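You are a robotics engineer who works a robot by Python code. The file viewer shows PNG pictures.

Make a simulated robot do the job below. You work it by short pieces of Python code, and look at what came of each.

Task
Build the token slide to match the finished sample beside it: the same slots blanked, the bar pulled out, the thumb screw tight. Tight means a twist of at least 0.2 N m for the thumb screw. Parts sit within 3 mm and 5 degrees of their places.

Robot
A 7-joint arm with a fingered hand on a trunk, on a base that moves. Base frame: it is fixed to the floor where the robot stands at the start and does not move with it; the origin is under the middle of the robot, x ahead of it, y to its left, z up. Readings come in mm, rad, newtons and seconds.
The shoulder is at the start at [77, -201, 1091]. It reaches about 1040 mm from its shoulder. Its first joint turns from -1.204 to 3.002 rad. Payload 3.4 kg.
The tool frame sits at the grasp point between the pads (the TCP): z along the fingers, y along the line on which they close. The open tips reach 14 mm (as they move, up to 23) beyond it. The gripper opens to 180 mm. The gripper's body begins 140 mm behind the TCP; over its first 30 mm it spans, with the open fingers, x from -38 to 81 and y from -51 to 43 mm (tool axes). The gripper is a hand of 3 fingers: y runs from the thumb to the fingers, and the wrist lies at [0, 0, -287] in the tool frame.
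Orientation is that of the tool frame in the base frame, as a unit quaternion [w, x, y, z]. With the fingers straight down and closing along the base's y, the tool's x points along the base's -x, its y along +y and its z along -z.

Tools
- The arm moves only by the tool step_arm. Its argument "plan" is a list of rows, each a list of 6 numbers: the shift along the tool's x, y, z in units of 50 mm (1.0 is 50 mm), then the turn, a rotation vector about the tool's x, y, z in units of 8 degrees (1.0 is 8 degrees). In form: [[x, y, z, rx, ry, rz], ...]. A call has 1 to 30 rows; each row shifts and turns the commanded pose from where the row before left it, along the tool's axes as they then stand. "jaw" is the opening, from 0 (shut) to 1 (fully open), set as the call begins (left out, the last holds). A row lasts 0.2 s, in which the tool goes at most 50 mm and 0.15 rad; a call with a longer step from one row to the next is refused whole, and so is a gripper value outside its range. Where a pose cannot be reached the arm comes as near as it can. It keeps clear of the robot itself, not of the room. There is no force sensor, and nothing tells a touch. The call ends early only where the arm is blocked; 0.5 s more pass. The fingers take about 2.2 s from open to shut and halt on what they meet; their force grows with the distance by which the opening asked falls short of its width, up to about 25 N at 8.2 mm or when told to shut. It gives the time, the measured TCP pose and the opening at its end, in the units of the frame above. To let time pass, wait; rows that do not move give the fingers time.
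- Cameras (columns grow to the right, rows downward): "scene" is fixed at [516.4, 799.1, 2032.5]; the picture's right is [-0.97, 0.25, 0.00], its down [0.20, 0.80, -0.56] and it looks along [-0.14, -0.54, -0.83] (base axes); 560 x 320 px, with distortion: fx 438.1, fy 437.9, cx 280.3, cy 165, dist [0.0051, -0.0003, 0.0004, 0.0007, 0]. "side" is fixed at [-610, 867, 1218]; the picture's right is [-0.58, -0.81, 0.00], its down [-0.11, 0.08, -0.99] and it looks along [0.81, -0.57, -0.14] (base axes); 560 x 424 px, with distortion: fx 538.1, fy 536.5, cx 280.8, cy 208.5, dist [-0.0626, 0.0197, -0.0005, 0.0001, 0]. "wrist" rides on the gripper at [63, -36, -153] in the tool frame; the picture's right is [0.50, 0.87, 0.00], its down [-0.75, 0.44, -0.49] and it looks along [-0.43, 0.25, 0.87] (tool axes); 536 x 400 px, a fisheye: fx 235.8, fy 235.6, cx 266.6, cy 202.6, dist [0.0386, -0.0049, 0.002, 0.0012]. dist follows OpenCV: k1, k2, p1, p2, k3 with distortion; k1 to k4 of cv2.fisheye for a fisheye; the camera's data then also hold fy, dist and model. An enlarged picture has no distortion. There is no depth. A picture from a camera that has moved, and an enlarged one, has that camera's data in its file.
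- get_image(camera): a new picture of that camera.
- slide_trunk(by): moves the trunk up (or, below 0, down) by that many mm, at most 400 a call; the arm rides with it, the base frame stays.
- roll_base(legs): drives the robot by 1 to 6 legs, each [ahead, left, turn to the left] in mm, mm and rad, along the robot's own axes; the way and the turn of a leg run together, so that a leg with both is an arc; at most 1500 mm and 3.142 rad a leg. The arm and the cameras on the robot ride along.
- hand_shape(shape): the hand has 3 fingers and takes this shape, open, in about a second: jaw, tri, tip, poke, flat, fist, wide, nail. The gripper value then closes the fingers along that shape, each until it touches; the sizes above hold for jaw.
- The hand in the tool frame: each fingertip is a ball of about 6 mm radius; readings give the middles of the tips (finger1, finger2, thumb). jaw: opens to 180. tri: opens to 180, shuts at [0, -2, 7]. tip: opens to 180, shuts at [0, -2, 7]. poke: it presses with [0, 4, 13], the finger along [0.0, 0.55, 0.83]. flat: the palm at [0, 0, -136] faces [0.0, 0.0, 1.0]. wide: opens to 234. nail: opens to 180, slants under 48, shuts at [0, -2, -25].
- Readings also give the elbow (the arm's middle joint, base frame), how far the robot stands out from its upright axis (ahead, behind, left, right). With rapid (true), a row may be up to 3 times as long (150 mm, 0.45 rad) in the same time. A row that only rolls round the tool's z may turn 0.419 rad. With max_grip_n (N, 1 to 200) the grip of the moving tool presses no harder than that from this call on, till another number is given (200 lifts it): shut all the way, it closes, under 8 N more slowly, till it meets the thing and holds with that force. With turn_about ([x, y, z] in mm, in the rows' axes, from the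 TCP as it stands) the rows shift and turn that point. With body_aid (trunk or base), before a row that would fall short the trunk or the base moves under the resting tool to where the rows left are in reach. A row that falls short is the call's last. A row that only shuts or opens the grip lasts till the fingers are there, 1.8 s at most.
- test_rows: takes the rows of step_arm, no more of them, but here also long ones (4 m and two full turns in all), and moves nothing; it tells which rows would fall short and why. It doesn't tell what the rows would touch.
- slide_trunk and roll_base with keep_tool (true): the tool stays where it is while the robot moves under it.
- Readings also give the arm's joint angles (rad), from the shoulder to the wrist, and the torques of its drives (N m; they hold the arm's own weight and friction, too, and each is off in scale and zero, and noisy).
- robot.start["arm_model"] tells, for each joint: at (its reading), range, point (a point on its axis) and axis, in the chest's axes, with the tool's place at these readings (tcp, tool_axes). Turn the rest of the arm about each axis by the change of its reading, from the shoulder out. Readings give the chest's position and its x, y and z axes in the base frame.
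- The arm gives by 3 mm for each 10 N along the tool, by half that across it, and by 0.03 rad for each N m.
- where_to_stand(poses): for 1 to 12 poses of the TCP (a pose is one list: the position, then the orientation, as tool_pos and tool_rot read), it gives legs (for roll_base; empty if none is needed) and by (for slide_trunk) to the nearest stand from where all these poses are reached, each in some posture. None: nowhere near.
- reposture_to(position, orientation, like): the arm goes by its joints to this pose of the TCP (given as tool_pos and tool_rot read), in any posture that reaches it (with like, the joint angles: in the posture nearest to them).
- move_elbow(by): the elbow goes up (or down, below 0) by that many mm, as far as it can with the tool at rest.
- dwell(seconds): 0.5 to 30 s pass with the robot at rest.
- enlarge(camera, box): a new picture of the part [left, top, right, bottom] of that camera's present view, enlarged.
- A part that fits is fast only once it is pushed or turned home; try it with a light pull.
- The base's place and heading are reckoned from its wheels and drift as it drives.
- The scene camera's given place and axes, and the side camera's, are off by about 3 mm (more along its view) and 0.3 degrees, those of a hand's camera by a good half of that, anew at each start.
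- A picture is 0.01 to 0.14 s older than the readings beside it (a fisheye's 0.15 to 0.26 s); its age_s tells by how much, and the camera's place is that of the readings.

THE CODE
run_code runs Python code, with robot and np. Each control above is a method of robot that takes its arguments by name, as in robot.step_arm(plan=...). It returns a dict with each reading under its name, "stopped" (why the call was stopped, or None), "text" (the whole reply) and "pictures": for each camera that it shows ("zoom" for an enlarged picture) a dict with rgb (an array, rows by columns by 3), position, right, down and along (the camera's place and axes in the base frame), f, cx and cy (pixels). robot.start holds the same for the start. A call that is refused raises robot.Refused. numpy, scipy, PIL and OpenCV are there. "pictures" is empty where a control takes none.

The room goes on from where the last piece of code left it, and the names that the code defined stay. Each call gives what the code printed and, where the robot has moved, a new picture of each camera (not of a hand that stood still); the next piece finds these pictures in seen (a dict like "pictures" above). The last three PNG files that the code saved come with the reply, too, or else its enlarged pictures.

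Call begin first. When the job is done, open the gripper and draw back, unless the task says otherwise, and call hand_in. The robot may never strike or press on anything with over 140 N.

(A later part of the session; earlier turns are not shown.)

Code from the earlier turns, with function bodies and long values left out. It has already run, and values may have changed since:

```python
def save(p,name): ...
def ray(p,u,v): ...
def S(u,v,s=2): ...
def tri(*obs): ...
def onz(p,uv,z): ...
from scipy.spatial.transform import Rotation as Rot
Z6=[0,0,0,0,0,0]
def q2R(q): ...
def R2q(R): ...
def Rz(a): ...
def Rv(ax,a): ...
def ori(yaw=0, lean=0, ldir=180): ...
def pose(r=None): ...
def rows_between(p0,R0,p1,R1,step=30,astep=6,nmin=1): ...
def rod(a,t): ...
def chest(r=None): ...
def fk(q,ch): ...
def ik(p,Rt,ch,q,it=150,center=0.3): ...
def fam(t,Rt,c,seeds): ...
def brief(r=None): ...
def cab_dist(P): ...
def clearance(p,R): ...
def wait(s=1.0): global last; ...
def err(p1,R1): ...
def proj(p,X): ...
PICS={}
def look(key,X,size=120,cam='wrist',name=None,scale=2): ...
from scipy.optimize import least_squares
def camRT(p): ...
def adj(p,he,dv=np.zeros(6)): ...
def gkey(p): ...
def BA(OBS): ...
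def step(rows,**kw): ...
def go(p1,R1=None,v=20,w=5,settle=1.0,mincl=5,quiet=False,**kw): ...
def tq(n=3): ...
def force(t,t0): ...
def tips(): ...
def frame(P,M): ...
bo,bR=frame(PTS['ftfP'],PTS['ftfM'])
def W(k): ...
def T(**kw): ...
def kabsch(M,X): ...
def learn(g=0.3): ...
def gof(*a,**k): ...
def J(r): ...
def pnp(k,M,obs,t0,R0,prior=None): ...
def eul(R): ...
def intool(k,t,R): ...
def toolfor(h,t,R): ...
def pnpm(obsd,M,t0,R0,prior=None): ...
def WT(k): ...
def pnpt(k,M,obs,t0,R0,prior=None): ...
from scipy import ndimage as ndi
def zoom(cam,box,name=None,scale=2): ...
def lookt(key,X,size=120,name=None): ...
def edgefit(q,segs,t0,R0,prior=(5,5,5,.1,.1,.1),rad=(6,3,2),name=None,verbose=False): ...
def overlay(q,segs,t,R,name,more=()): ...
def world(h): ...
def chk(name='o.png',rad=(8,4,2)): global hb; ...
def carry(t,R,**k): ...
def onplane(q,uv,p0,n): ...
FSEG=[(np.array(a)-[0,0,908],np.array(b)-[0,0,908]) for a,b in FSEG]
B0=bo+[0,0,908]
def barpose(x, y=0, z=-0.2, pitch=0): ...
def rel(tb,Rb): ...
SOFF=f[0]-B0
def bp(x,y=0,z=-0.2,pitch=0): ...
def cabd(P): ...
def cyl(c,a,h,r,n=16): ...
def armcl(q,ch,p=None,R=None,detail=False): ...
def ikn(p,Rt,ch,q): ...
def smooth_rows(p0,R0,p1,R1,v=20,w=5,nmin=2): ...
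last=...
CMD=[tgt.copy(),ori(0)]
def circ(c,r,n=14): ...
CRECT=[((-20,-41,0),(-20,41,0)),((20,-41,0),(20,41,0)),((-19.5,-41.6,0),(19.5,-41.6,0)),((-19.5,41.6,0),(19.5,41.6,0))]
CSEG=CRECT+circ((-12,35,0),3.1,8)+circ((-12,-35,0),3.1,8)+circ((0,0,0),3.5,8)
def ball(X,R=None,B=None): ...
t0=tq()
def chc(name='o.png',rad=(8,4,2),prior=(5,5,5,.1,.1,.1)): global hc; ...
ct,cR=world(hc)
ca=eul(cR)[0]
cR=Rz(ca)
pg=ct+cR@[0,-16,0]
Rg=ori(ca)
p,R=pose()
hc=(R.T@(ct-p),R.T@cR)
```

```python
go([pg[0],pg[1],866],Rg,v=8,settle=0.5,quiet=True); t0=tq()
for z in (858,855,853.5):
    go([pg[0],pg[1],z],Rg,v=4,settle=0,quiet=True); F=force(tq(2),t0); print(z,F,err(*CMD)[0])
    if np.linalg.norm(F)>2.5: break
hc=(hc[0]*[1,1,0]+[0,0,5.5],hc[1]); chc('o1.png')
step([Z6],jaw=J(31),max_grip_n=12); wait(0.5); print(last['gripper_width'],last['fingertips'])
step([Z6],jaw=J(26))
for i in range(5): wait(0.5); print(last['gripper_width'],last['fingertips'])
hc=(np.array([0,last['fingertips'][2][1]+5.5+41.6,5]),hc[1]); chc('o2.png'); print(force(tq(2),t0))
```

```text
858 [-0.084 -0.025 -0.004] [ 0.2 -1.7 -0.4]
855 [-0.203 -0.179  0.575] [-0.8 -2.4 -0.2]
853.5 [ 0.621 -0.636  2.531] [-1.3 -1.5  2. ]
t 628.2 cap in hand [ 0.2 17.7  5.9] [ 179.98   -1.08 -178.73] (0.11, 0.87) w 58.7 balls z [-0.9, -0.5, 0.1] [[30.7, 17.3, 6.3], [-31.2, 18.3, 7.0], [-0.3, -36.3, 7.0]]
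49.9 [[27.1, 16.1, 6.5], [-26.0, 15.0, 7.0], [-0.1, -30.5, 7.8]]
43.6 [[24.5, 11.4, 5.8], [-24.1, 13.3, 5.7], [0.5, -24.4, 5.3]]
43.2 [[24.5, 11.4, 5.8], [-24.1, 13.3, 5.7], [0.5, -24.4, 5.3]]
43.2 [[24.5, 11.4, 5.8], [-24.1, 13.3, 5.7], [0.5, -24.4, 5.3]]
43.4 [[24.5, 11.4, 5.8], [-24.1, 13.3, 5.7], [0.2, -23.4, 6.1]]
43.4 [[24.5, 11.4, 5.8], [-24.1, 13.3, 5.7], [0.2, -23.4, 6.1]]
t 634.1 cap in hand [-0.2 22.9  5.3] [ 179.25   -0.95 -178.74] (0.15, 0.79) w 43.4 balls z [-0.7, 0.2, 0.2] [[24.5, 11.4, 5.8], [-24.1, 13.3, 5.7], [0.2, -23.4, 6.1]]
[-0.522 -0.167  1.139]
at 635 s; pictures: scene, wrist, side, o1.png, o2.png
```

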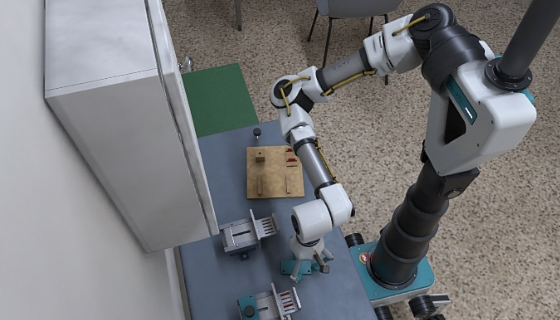

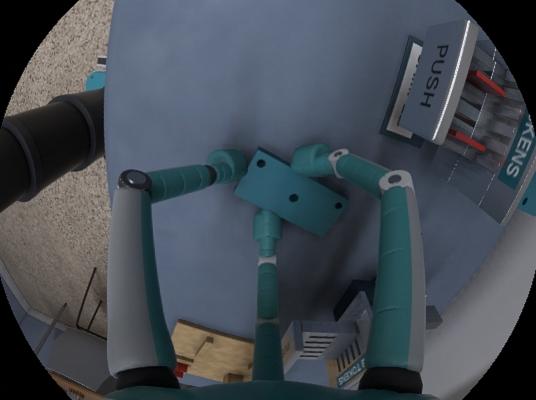

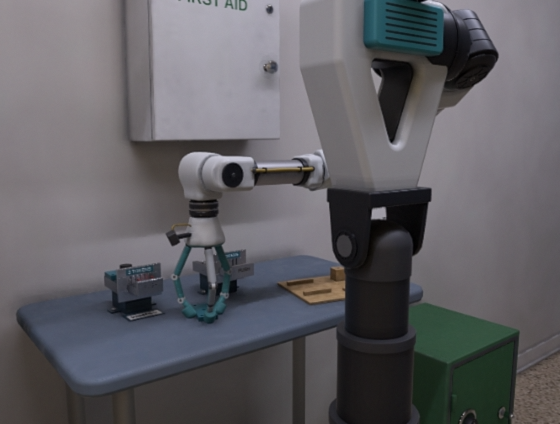

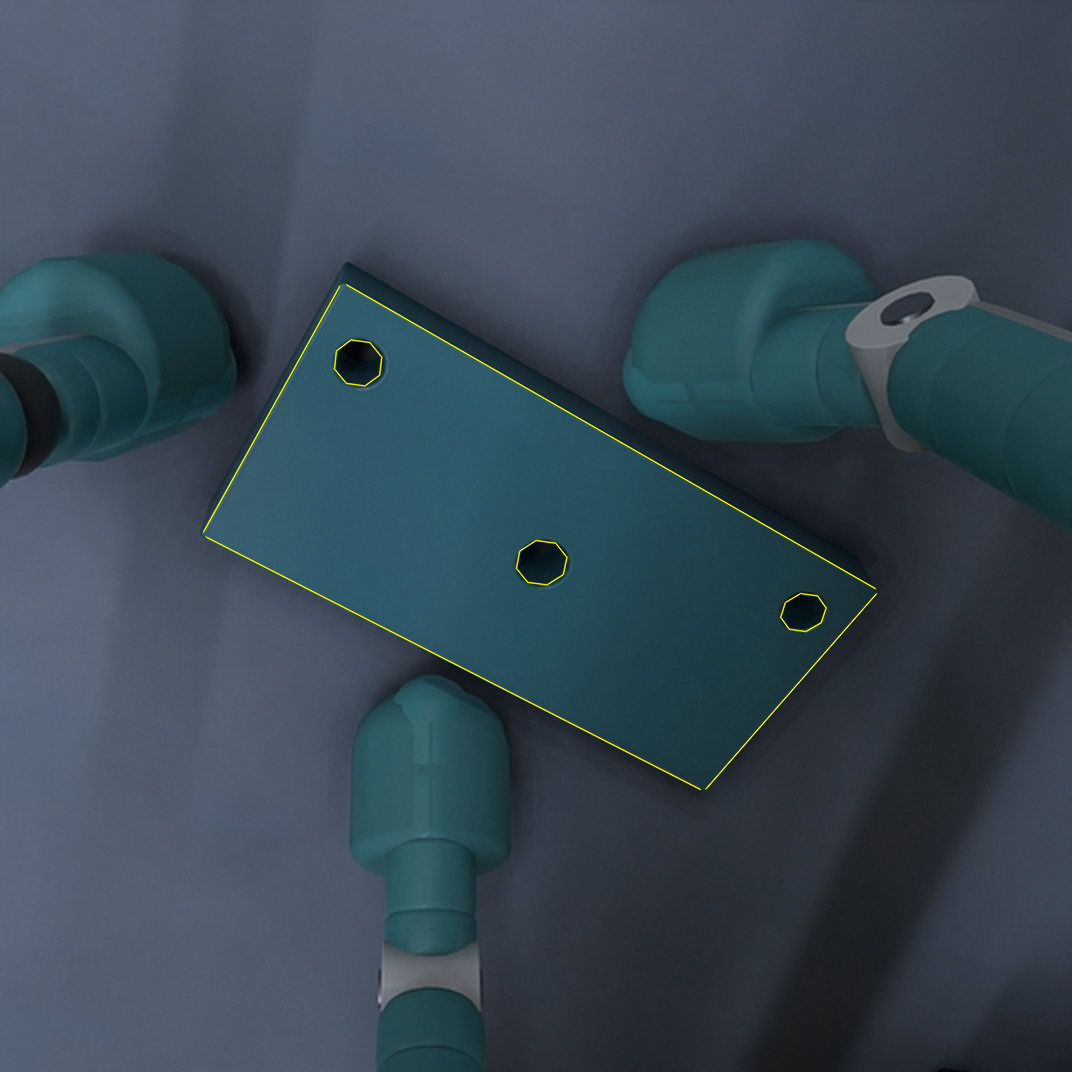

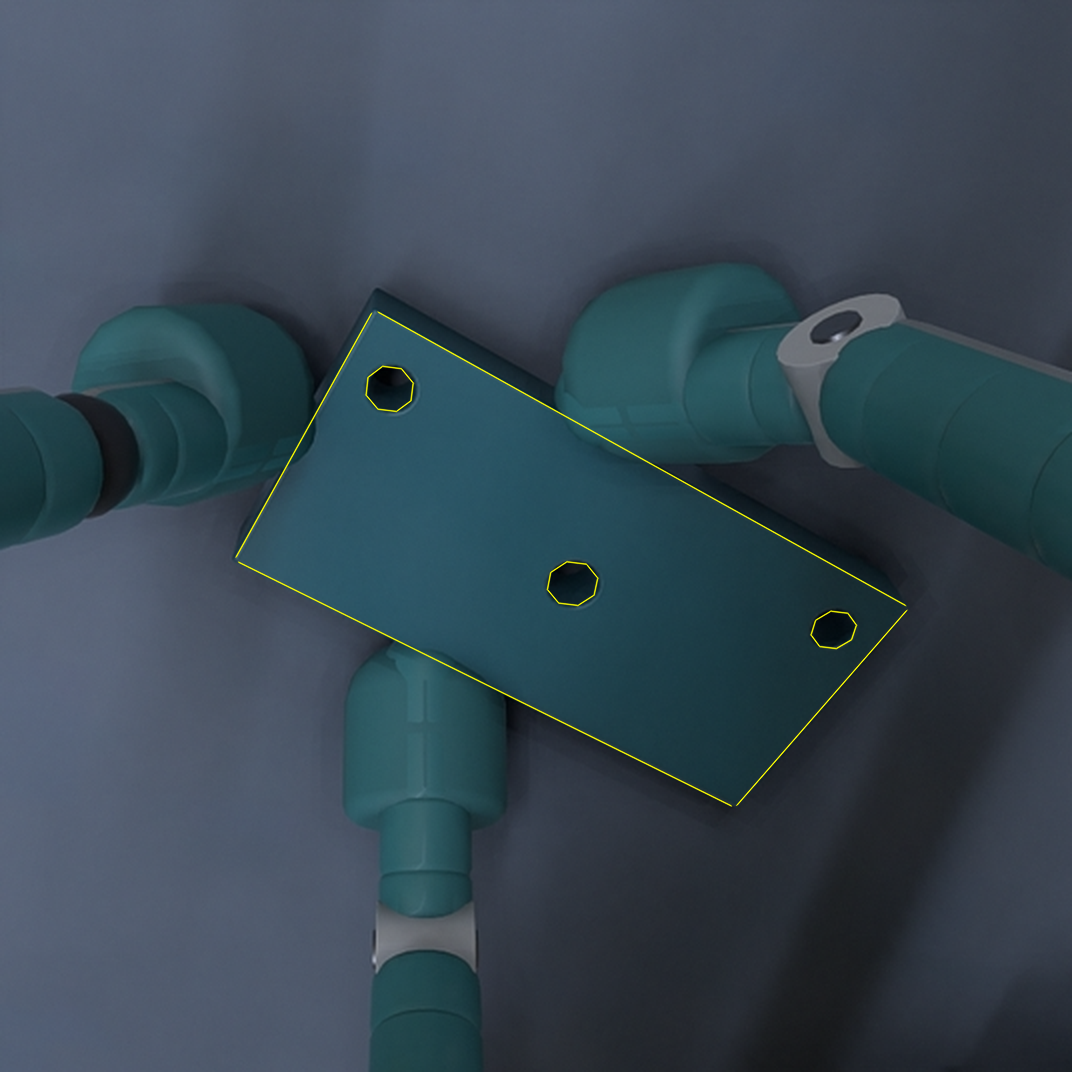

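```python
p,R=pose(); print(p)
z=look('cs',np.array([p[0]+5,p[1],855])-[0,0,0],100,cam='side')
q=W('cs'); wt,wR=p+R@hc[0],R@hc[1]; print(wt,eul(wR))
BOX=CRECT+[((x,y,0),(x,y,-10)) for x in (-20,20) for y in (-41.6,41.6)]+[(np.array(a)-[0,0,10],np.array(b)-[0,0,10]) for a,b in CRECT]
def ballsegs(c,q,r=6):
    th=np.linspace(0,2*np.pi,17); P=[c+r*(np.cos(t)*np.array(q['right'])+np.sin(t)*np.array(q['down'])) for t in th]; return list(zip(P[:-1],P[1:]))
bs=sum([ballsegs(p+R@np.array(f),q) for f in last['fingertips']],[])
overlay(q,BOX,wt,wR,'a.png',more=[(bs,np.zeros(3),np.eye(3),(255,0,0))])
```

```text
[348.6 386.4 854.4]
[370.692 380.363 849.184] [-104.11    0.97    1.42]
at 635 s; pictures: cs.png, a.png
```

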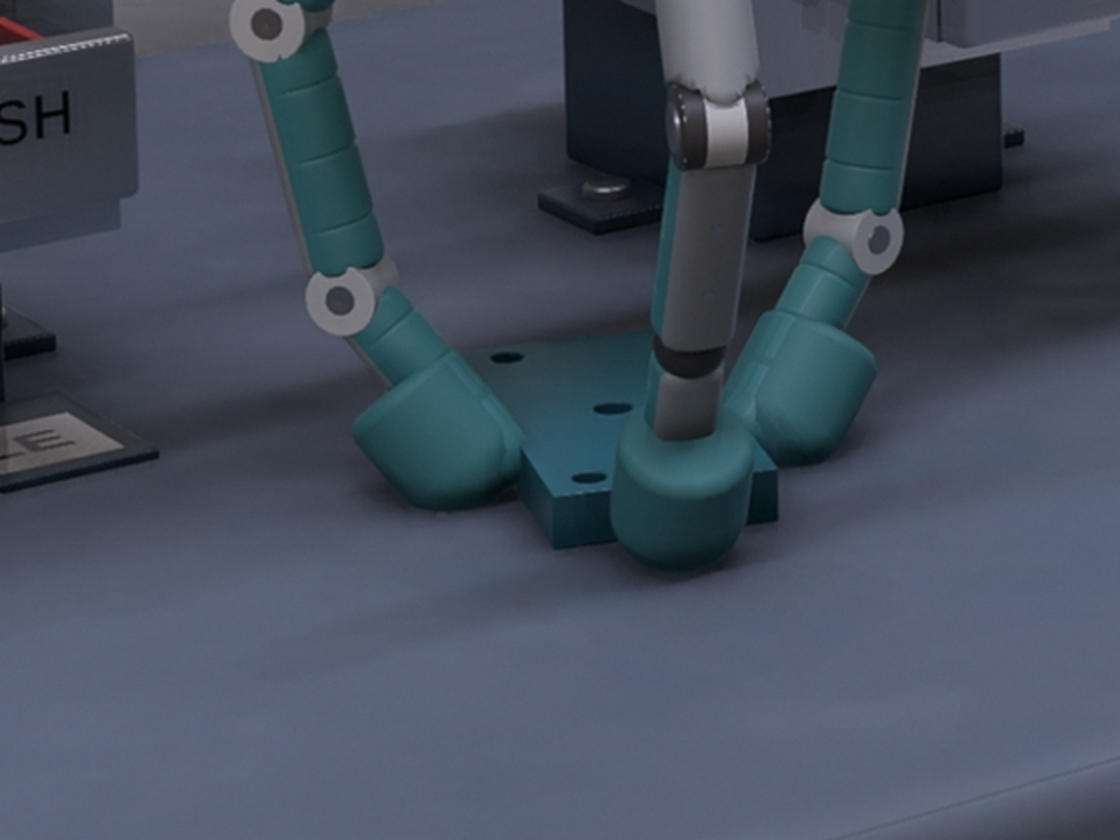

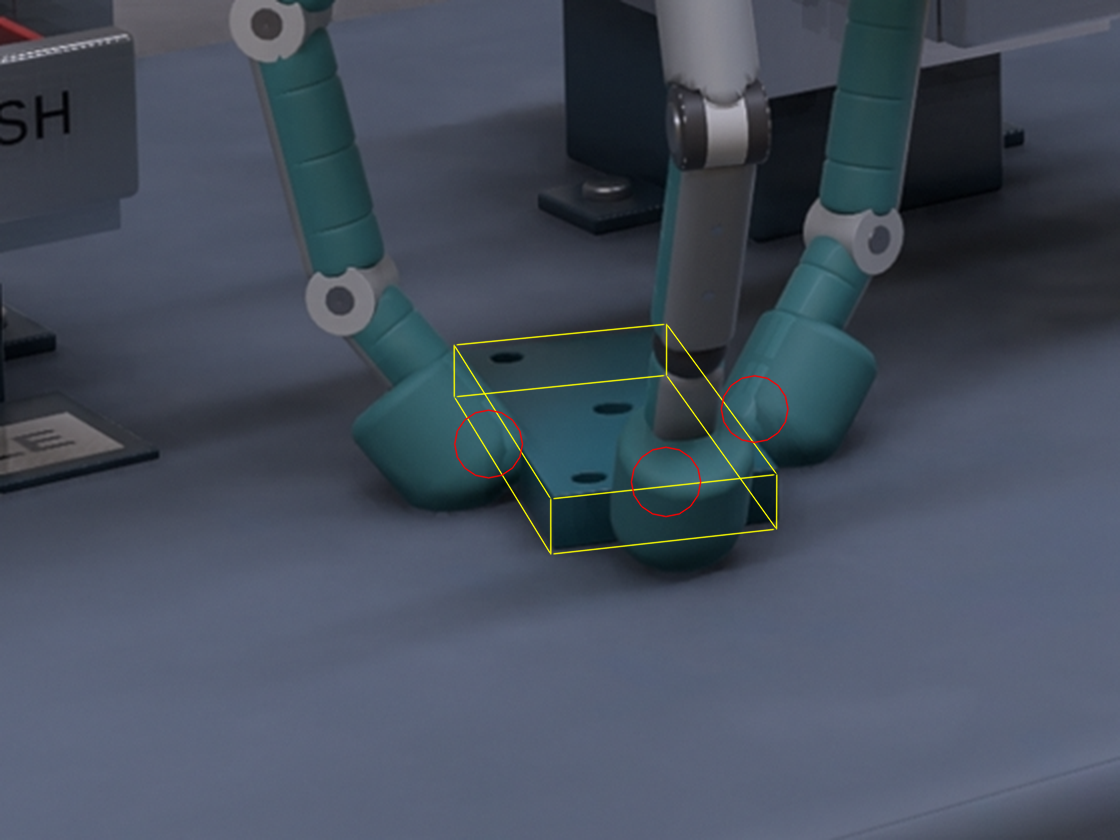

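```python
step([Z6],jaw=0,max_grip_n=12); wait(1); chc()
go(CMD[0]+[0,0,5.5],v=2,settle=0.5,quiet=True); print(force(tq(2),t0)); chc()
for i in range(3): wait(4); chc()
z=look('cs',np.array([p[0]+5,p[1],855])-[0,0,0],100,cam='side')
```

```text
t 636.5 cap in hand [-0.2 23.7  5.4] [ 179.14   -0.87 -178.77] (0.15, 0.8) w 42.1 balls z [-0.6, -1.7, 1.2] [[23.9, 13.0, 5.9], [-24.0, 13.8, 7.7], [0.2, -22.3, 5.2]]
[-0.117 -0.023 -0.479]
t 639.4 cap in hand [-0.3 24.5  6. ] [179.15  -1.1  179.7 ] (0.15, 0.8) w 42.4 balls z [-1.4, -0.5, 0.6] [[23.7, 13.1, 6.9], [-23.7, 14.9, 6.9], [0.2, -22.3, 5.2]]
t 643.4 cap in hand [-0.5 24.5  6. ] [179.34  -1.08 179.95] (0.17, 0.81) w 42.4 balls z [-1.3, -0.4, -0.0] [[23.7, 13.1, 6.9], [-23.7, 14.9, 6.9], [-0.3, -21.5, 6.0]]
t 647.4 cap in hand [-0.5 24.3  5.9] [ 179.28   -1.16 -179.01] (0.17, 0.81) w 41.1 balls z [-1.3, -0.4, 0.6] [[23.7, 13.1, 6.9], [-23.7, 14.9, 6.9], [-0.3, -21.5, 6.0]]
t 651.4 cap in hand [-0.3 24.4  5.9] [ 179.04   -1.16 -179.15] (0.18, 0.81) w 41.1 balls z [-1.4, -0.4, 0.5] [[23.7, 13.1, 6.9], [-23.7, 14.9, 6.9], [-0.3, -21.5, 6.0]]
at 651 s; pictures: scene, wrist, side, o.png, cs.png
```

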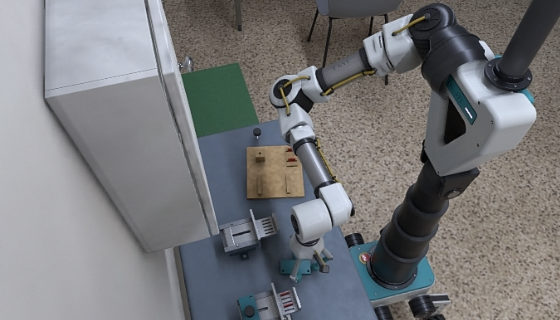

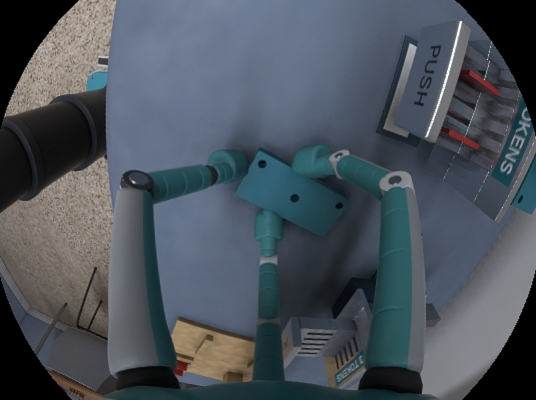

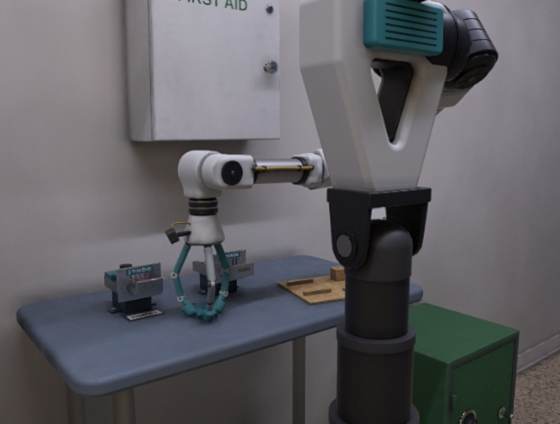

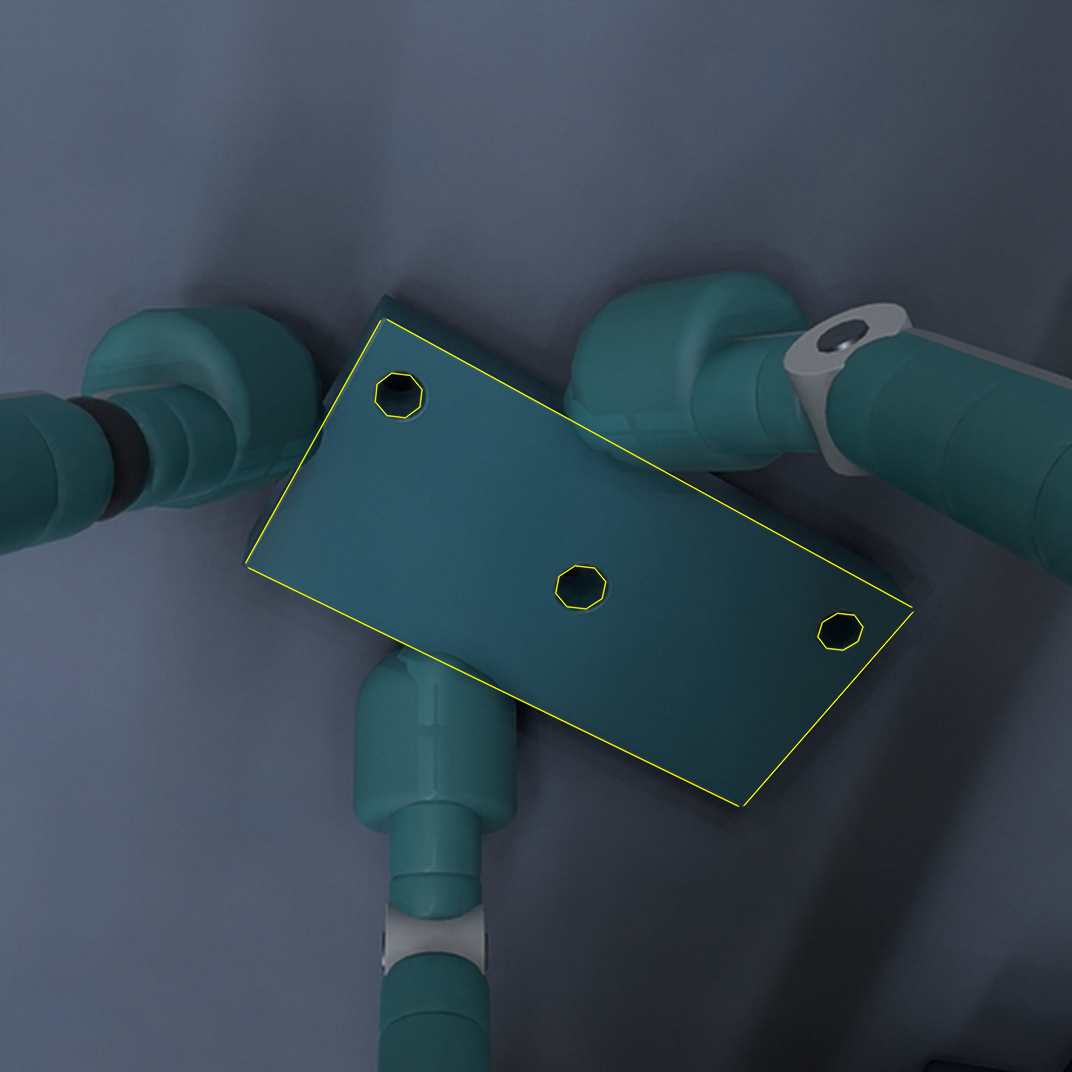

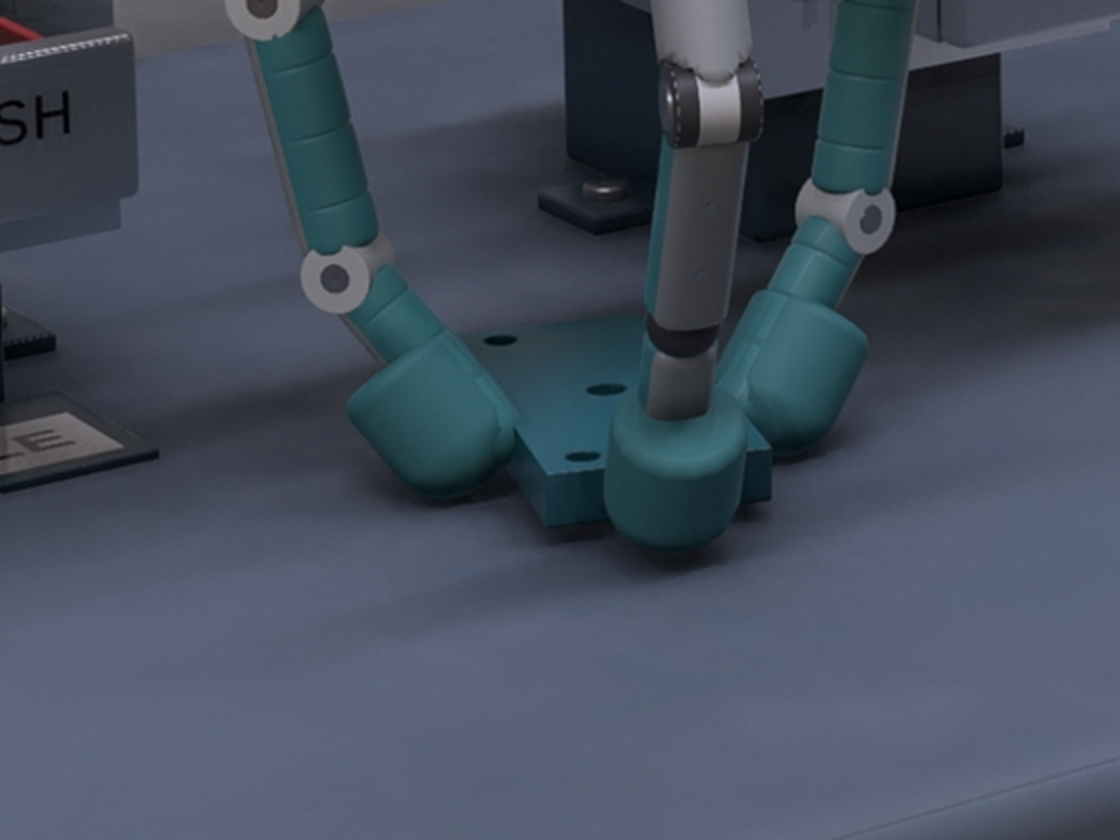

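```python
def carryc(t,R,**k):
    p1,R1=toolfor(hc,t,R); go(p1,R1,quiet=True,**k); assert last['gripper_width']>36,'slip'
hc=(hc[0],Rz(179.2)@np.diag([1.,-1,-1])@np.eye(3))
print(eul(hc[1]))
carryc([350,395,860],Rz(2.9),v=5,w=4,settle=0); chc()
carryc([360,380,965],Rz(2.9),v=7,w=3,settle=0); chc()
hc0=hc
def cappose(dx=0,dy=0,dz=0,yaw=0,tilt=10):
    Rr=Rz(yaw)@Rv([0,1,0],-tilt); return B0+bR@(np.array([62.6+dx,dy,dz])-Rr@[-12,0,-9.5]),bR@Rr
t_,R_=cappose(0,10,52); carryc(t_,R_,v=9,w=2,settle=0); chc()
carryc(*cappose(0,0,13),v=6,w=2,settle=0.8); chc(); print(armcl(last['joint angles'],chest(),*pose(),True))
lookt('cp',[0,20,10],140); look('cps',B0+bR@[62,0,10],120,cam='side')
```

```text
[179.2   0.  180. ]
t 661.0 cap in hand [ 0.1 24.7  5.9] [178.98  -0.89 179.6 ] (0.25, 0.81) w 42.5 balls z [-1.1, -2.0, 1.0] [[23.6, 14.0, 6.6], [-22.6, 15.3, 8.2], [0.1, -22.0, 4.6]]
t 666.3 cap in hand [ 0.1 24.7  5.8] [178.97  -0.88 179.63] (0.23, 0.78) w 42.2 balls z [-1.2, -2.1, -0.0] [[23.6, 14.0, 6.6], [-22.6, 15.3, 8.2], [0.2, -22.5, 5.5]]
t 673.6 cap in hand [ 0.2 24.7  5.9] [178.81  -0.87 178.84] (0.21, 0.74) w 42.5 balls z [-1.3, -2.2, 0.0] [[23.6, 14.0, 6.6], [-22.6, 15.3, 8.2], [-0.3, -22.4, 4.9]]
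t 676.8 cap in hand [ 0.2 24.7  5.9] [178.75  -0.96 178.87] (0.22, 0.73) w 42.5 balls z [-1.3, -2.1, 0.1] [[23.6, 14.0, 6.6], [-22.6, 15.3, 8.2], [-0.3, -22.4, 4.9]]
{'hand block': 25, 'fork': 91, 'forearm': 95, 'elbow': 112, 'neck': 28, 'palm': 62, 'cam': 134}
at 677 s; pictures: scene, wrist, side, o.png, cp.png, cps.png
```

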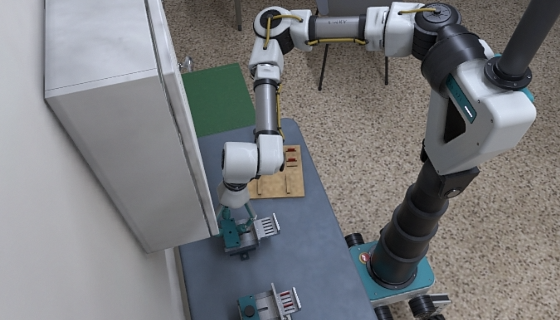

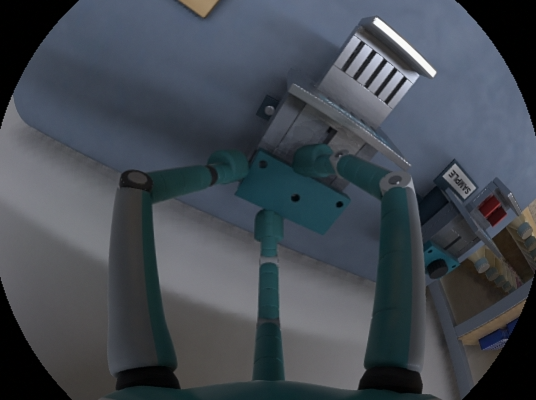

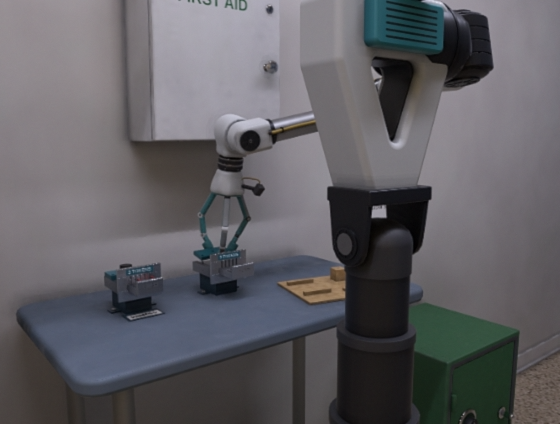

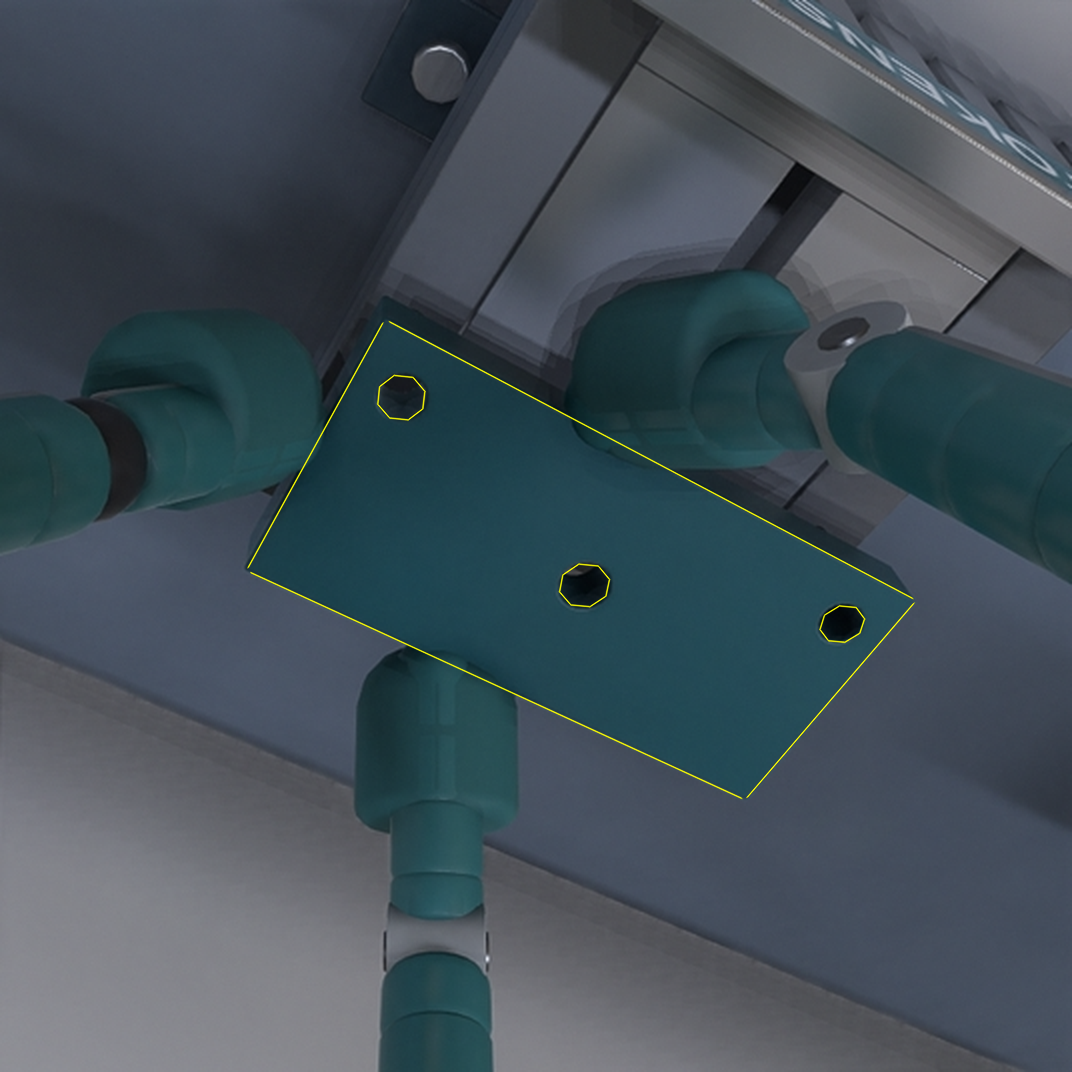

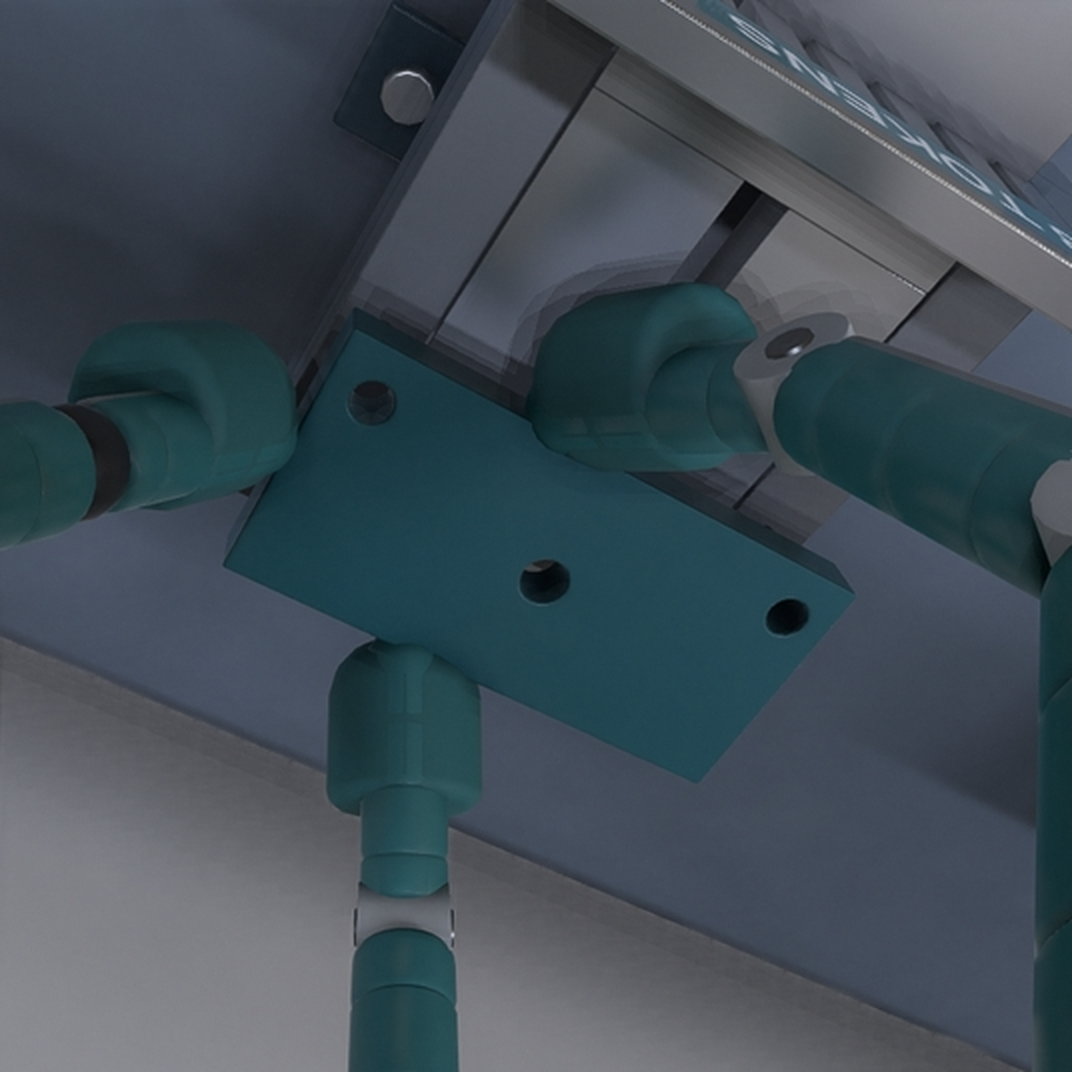

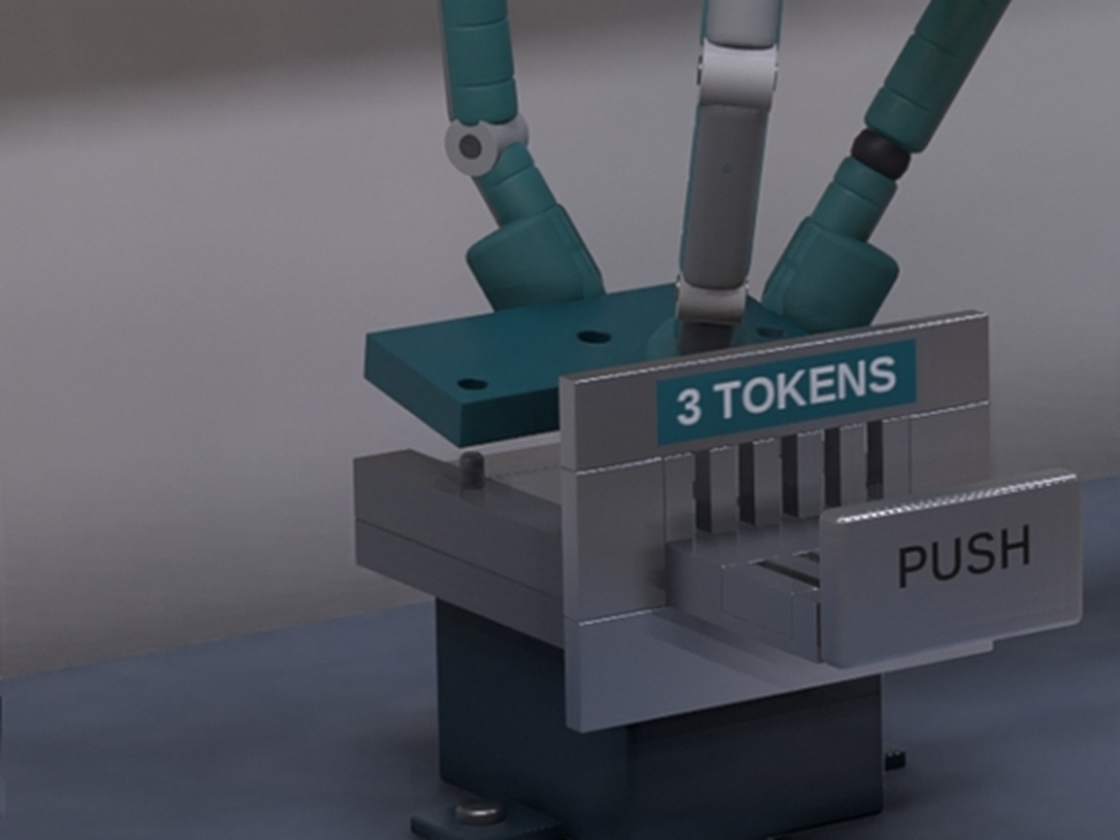

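```python
RSEG=[((8,y,-0.1),(52,y,-0.1)) for y in (-41.6,41.6,-28.4,28.4)]
TSEG=[((0,-47,35.2),(0,47,35.2)),((5.3,-47,35.2),(5.3,47,35.2)),((0.3,-47.6,35.2),(5,-47.6,35.2)),((0.3,47.6,35.2),(5,47.6,35.2))]
def bodyfit(k,segs,name=None,prior=(1.5,1.5,1.5,.004,.004,.004),rad=(6,3,2)):
    p,R=PICS[k]['tool']; p=(p+CMD[0])/2; R=CMD[1]
    return edgefit(WT(k),segs,R.T@(B0-p),R.T@bR,prior=prior,rad=rad,name=name)
def caprel():
    lookt('cp',[30,15,0],190); fb=bodyfit('cp',RSEG+TSEG+FSEG[6:8])
    overlay(WT('cp'),RSEG+TSEG+FSEG[6:8],fb[0],fb[1],'cp.png',more=[(CSEG,hc[0],hc[1],(0,255,0))])
    t=fb[1].T@(hc[0]-fb[0]); Rr=fb[1].T@hc[1]
    print('fit',fb[2],'cap in body',t.round(2),eul(Rr),'hole bottoms - pin tips',(t+Rr@[-12,-35,-9.5]-[62.6,-35,6.3]).round(2),(t+Rr@[-12,35,-9.5]-[62.6,35,6.3]).round(2))
    return t,Rr
t,Rr=caprel()
q=W('cps'); PINS=[((62.6,y,0),(62.6,y,6.3)) for y in (-35,35)]
overlay(q,BOX+circ((-12,35,0),3.1)+circ((-12,35,-9.5),3.1)+circ((0,0,0),3.5),B0+SOFF+bR@t,bR@Rr,'a.png',more=[(FSEG+PINS,B0+SOFF,bR,(0,255,0))])
```

```text
fit (0.35, 0.78) cap in body [71.    0.69 13.05] [-0.05 -2.02  6.21] hole bottoms - pin tips [-3.15  1.93 -6.89] [-3.36  1.52  0.67]
at 677 s; pictures: cp.png, a.png
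```

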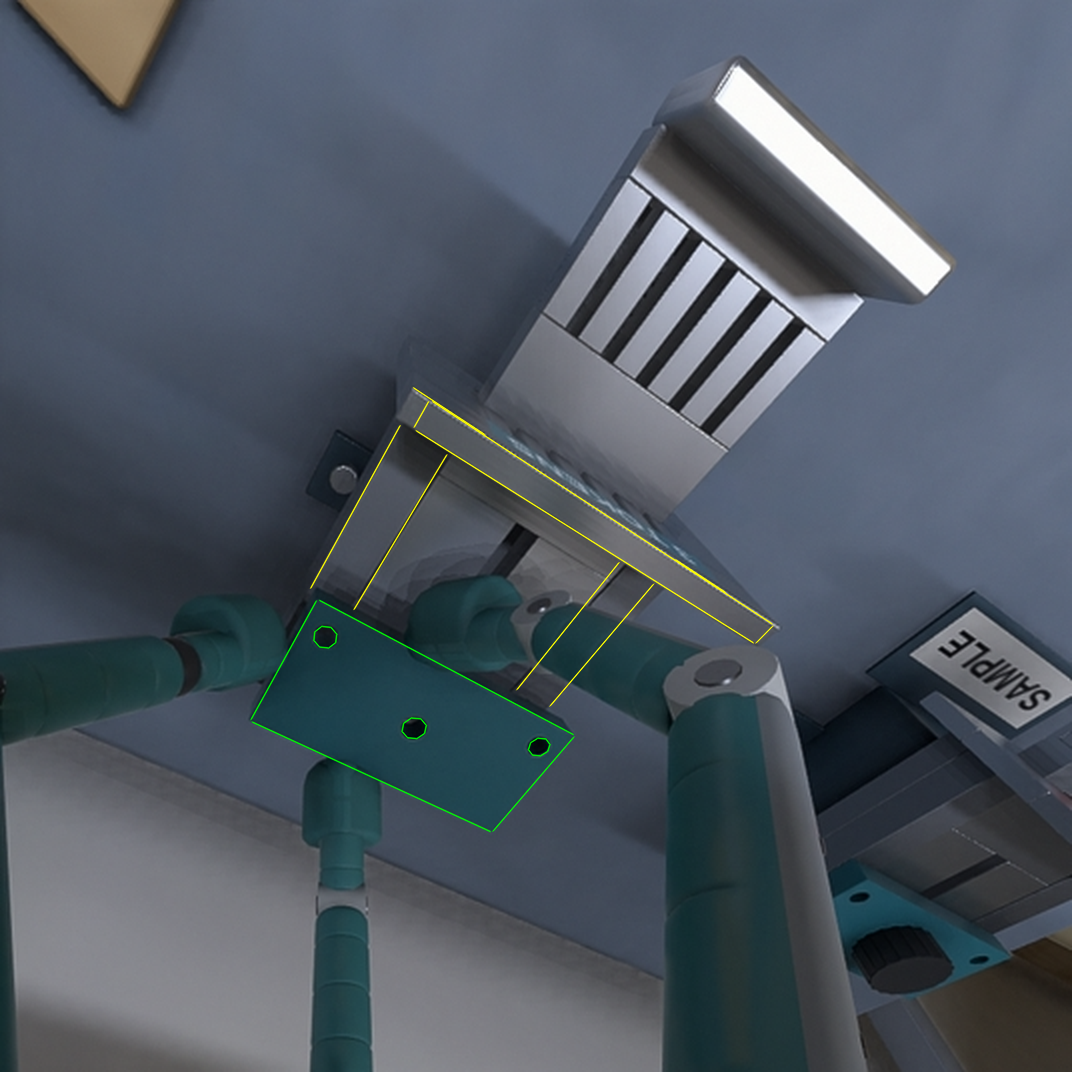

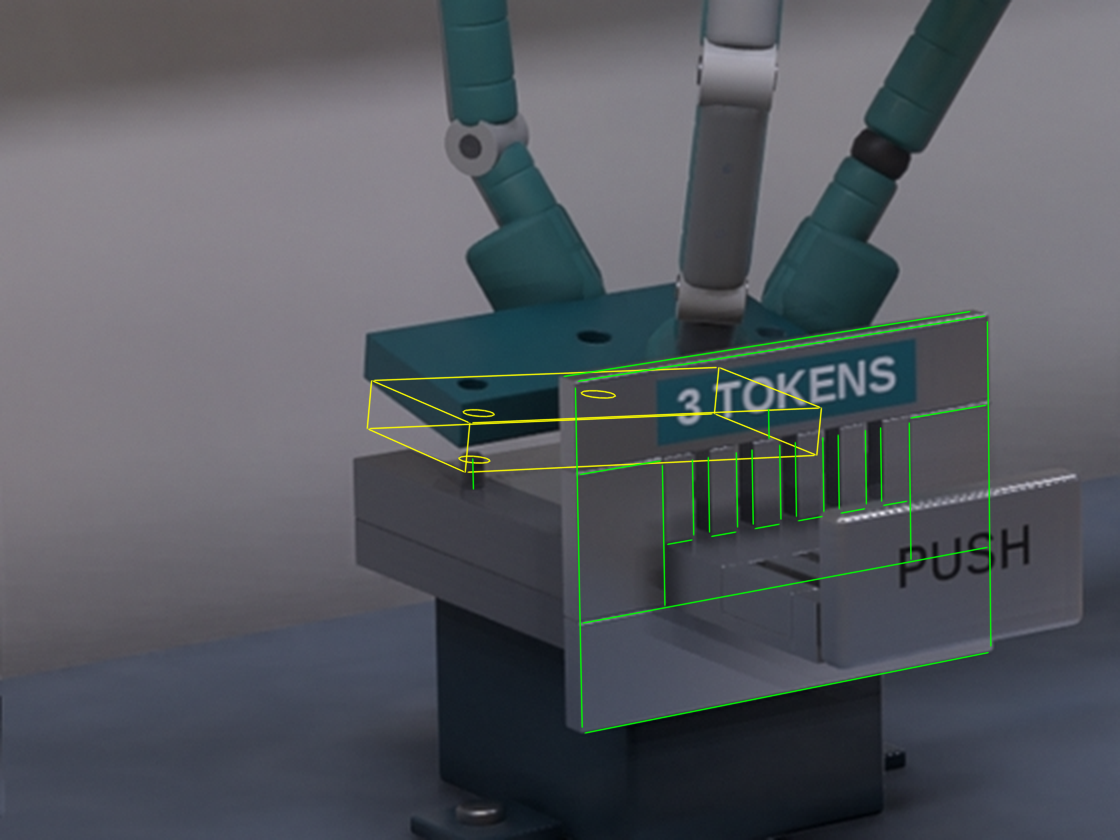

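```python
print(hc)
print(pose())
```

```text
(array([ 0.16 , 24.703,  5.923]), array([[-1.   ,  0.022, -0.016],
       [ 0.022,  1.   ,  0.02 ],
       [ 0.017,  0.02 , -1.   ]]), (0.22, 0.73))
(array([531.4, 247.8, 937.1]), array([[-0.982, -0.034,  0.185],
       [-0.03 ,  0.999,  0.027],
       [-0.186,  0.021, -0.982]]))
at 677 s; pictures: none, as the robot has not moved
```

```python
def edgefit(q,segs,t0,R0,prior=(5,5,5,.1,.1,.1),rad=(6,3,2),name=None,verbose=False):
    rgb=q['rgb'].astype(float); g=ndi.gaussian_filter(rgb,(0.7,0.7,0))
    P=[];D=[]
    for a,b in segs:
        a=np.array(a,float);b=np.array(b,float);n=max(2,int(np.linalg.norm(b-a)/1.5))
        for s in (np.arange(n)+.5)/n: P.append(a+(b-a)*s); D.append((b-a)/np.linalg.norm(b-a))
    P=np.array(P);D=np.array(D); x=np.zeros(6)
    def tf(x,Q): return t0+x[:3]+Q@(Rot.from_rotvec(x[3:]).as_matrix()@R0).T
    for rr in rad:
        U=proj(q,tf(x,P)); V=proj(q,tf(x,P+D*0.5))-U; V/=np.linalg.norm(V,axis=1)[:,None]; N=np.c_[-V[:,1],V[:,0]]
        ss=np.arange(-rr-1,rr+1.01,0.25)
        pr=0
        for along in (-1.5,0,1.5):
            C=U[:,None]+N[:,None]*ss[None,:,None]+V[:,None]*along
            pr=pr+np.stack([ndi.map_coordinates(g[...,c],[C[...,1],C[...,0]],order=1,mode='nearest') for c in range(3)],-1)/3
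        G=np.linalg.norm(np.gradient(pr,axis=1),axis=2)*4; Gs=ndi.gaussian_filter1d(G,4,axis=1)*np.exp(-ss**2/(2*(rr*1.2)**2))
        i=Gs.argmax(1); wgt=G**2*(np.abs(ss[None]-ss[i][:,None])<=2); off=(wgt*ss).sum(1)/(wgt.sum(1)+1e-9)
        ok=(Gs.max(1)>1.5)&(U.min(1)>3)&(U[:,0]<rgb.shape[1]-3)&(U[:,1]<rgb.shape[0]-3); Tg=U+N*off[:,None]
        def raw(x): return ((proj(q,tf(x,P[ok]))-Tg[ok])*N[ok]).sum(1)
        def res(x):
            e=raw(x)/0.7
            return np.r_[np.sign(e)*np.sqrt(np.log1p(e*e))*0.5,x/np.array(prior)]
        s=least_squares(res,x,x_scale=[1,1,1,.01,.01,.01]); x=s.x
    e=raw(x); t=t0+x[:3]; R=Rot.from_rotvec(x[3:]).as_matrix()@R0
    if name: overlay(q,segs,t,R,name)
    return t,R,(round(float(np.median(np.abs(e))),2),round(float((np.abs(e)<0.8).sum()/len(P)),2))
print(RSEG,TSEG,FSEG,CSEG,sep='\n')
caprel()
look('cps',B0+bR@[62,0,10],130,'side')
```

```text
[((8, -41.6, -0.1), (52, -41.6, -0.1)), ((8, 41.6, -0.1), (52, 41.6, -0.1)), ((8, -28.4, -0.1), (52, -28.4, -0.1)), ((8, 28.4, -0.1), (52, 28.4, -0.1))]
[((0, -47, 35.2), (0, 47, 35.2)), ((5.3, -47, 35.2), (5.3, 47, 35.2)), ((0.3, -47.6, 35.2), (5, -47.6, 35.2)), ((0.3, 47.6, 35.2), (5, 47.6, 35.2))]
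[(array([  0. , -47. ,  35.2]), array([ 0. , 47. , 35.2])), (array([  5.3, -47. ,  35.2]), array([ 5.3, 47. , 35.2])), (array([  0. , -47.6, -33. ]), array([  0. , -47.6,  34. ])), (array([  0. ,  47.6, -33. ]), array([ 0. , 47.6, 34. ])), (array([  0. , -47. , -34.2]), array([  0. ,  47. , -34.2])), (array([  0. , -47. , -12.4]), array([  0. ,  47. , -12.4])), (array([  0. , -47. ,  16.9]), array([  0. , -29. ,  16.9])), (array([ 0. , 29. , 16.9]), array([ 0. , 47. , 16.9])), (array([  0. , -28.6, -12. ]), array([  0. , -28.6,  16. ])), (array([  0. ,  28.6, -12. ]), array([ 0. , 28.6, 16. ])), (array([  0. , -21.8,   1. ]), array([  0. , -21.8,  16. ])), (array([  0. , -18.2,   1. ]), array([  0. , -18.2,  16. ])), (array([  0. , -11.8,   1. ]), array([  0. , -11.8,  16. ])), (array([ 0. , -8.2,  1. ]), array([ 0. , -8.2, 16. ])), (array([ 0. , -1.8,  1. ]), array([ 0. , -1.8, 16. ])), (array([0. , 1.8, 1. ]), array([ 0. ,  1.8, 16. ])), (array([0. , 8.2, 1. ]), array([ 0. ,  8.2, 16. ])), (array([ 0. , 11.8,  1. ]), array([ 0. , 11.8, 16. ])), (array([ 0. , 18.2,  1. ]), array([ 0. , 18.2, 16. ])), (array([ 0. , 21.8,  1. ]), array([ 0. , 21.8, 16. ])), (array([  0. , -27.8,   0.1]), array([  0. , -22.2,   0.1])), (array([  0. , -17.8,   0.1]), array([  0. , -12.2,   0.1])), (array([ 0. , -7.8,  0.1]), array([ 0. , -2.2,  0.1])), (array([0. , 2.2, 0.1]), array([0. , 7.8, 0.1])), (array([ 0. , 12.2,  0.1]), array([ 0. , 17.8,  0.1])), (array([ 0. , 22.2,  0.1]), array([ 0. , 27.8,  0.1]))]
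[((-20, -41, 0), (-20, 41, 0)), ((20, -41, 0), (20, 41, 0)), ((-19.5, -41.6, 0), (19.5, -41.6, 0)), ((-19.5, 41.6, 0), (19.5, 41.6, 0)), (array([-8.9, 35. ,  0. ]), array([-9.808, 37.192,  0.   ])), (array([-9.808, 37.192,  0.   ]), array([-12. ,  38.1,   0. ])), (array([-12. ,  38.1,   0. ]), array([-14.192,  37.192,   0.   ])), (array([-14.192,  37.192,   0.   ]), array([-15.1,  35. ,   0. ])), (array([-15.1,  35. ,   0. ]), array([-14.192,  32.808,   0.   ])), (array([-14.192,  32.808,   0.   ]), array([-12. ,  31.9,   0. ])), (array([-12. ,  31.9,   0. ]), array([-9.808, 32.808,  0.   ])), (array([-9.808, 32.808,  0.   ]), array([-8.9, 35. ,  0. ])), (array([ -8.9, -35. ,   0. ]), array([ -9.808, -32.808,   0.   ])), (array([ -9.808, -32.808,   0.   ]), array([-12. , -31.9,   0. ])), (array([-12. , -31.9,   0. ]), array([-14.192, -32.808,   0.   ])), (array([-14.192, -32.808,   0.   ]), array([-15.1, -35. ,   0. ])), (array([-15.1, -35. ,   0. ]), array([-14.192, -37.192,   0.   ])), (array([-14.192, -37.192,   0.   ]), array([-12. , -38.1,   0. ])), (array([-12. , -38.1,   0. ]), array([ -9.808, -37.192,   0.   ])), (array([ -9.808, -37.192,   0.   ]), array([ -8.9, -35. ,   0. ])), (array([3.5, 0. , 0. ]), array([2.475, 2.475, 0.   ])), (array([2.475, 2.475, 0.   ]), array([0. , 3.5, 0. ])), (array([0. , 3.5, 0. ]), array([-2.475,  2.475,  0.   ])), (array([-2.475,  2.475,  0.   ]), array([-3.5,  0. ,  0. ])), (array([-3.5,  0. ,  0. ]), array([-2.475, -2.475,  0.   ])), (array([-2.475, -2.475,  0.   ]), array([-0. , -3.5,  0. ])), (array([-0. , -3.5,  0. ]), array([ 2.475, -2.475,  0.   ])), (array([ 2.475, -2.475,  0.   ]), array([ 3.5, -0. ,  0. ]))]
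fit (0.42, 0.73) cap in body [73.23  0.39 23.59] [ 0.03 -9.89  0.02] hole bottoms - pin tips [0.46 0.39 5.85] [0.42 0.39 5.88]
at 677 s; pictures: cp.png, cps.png
```

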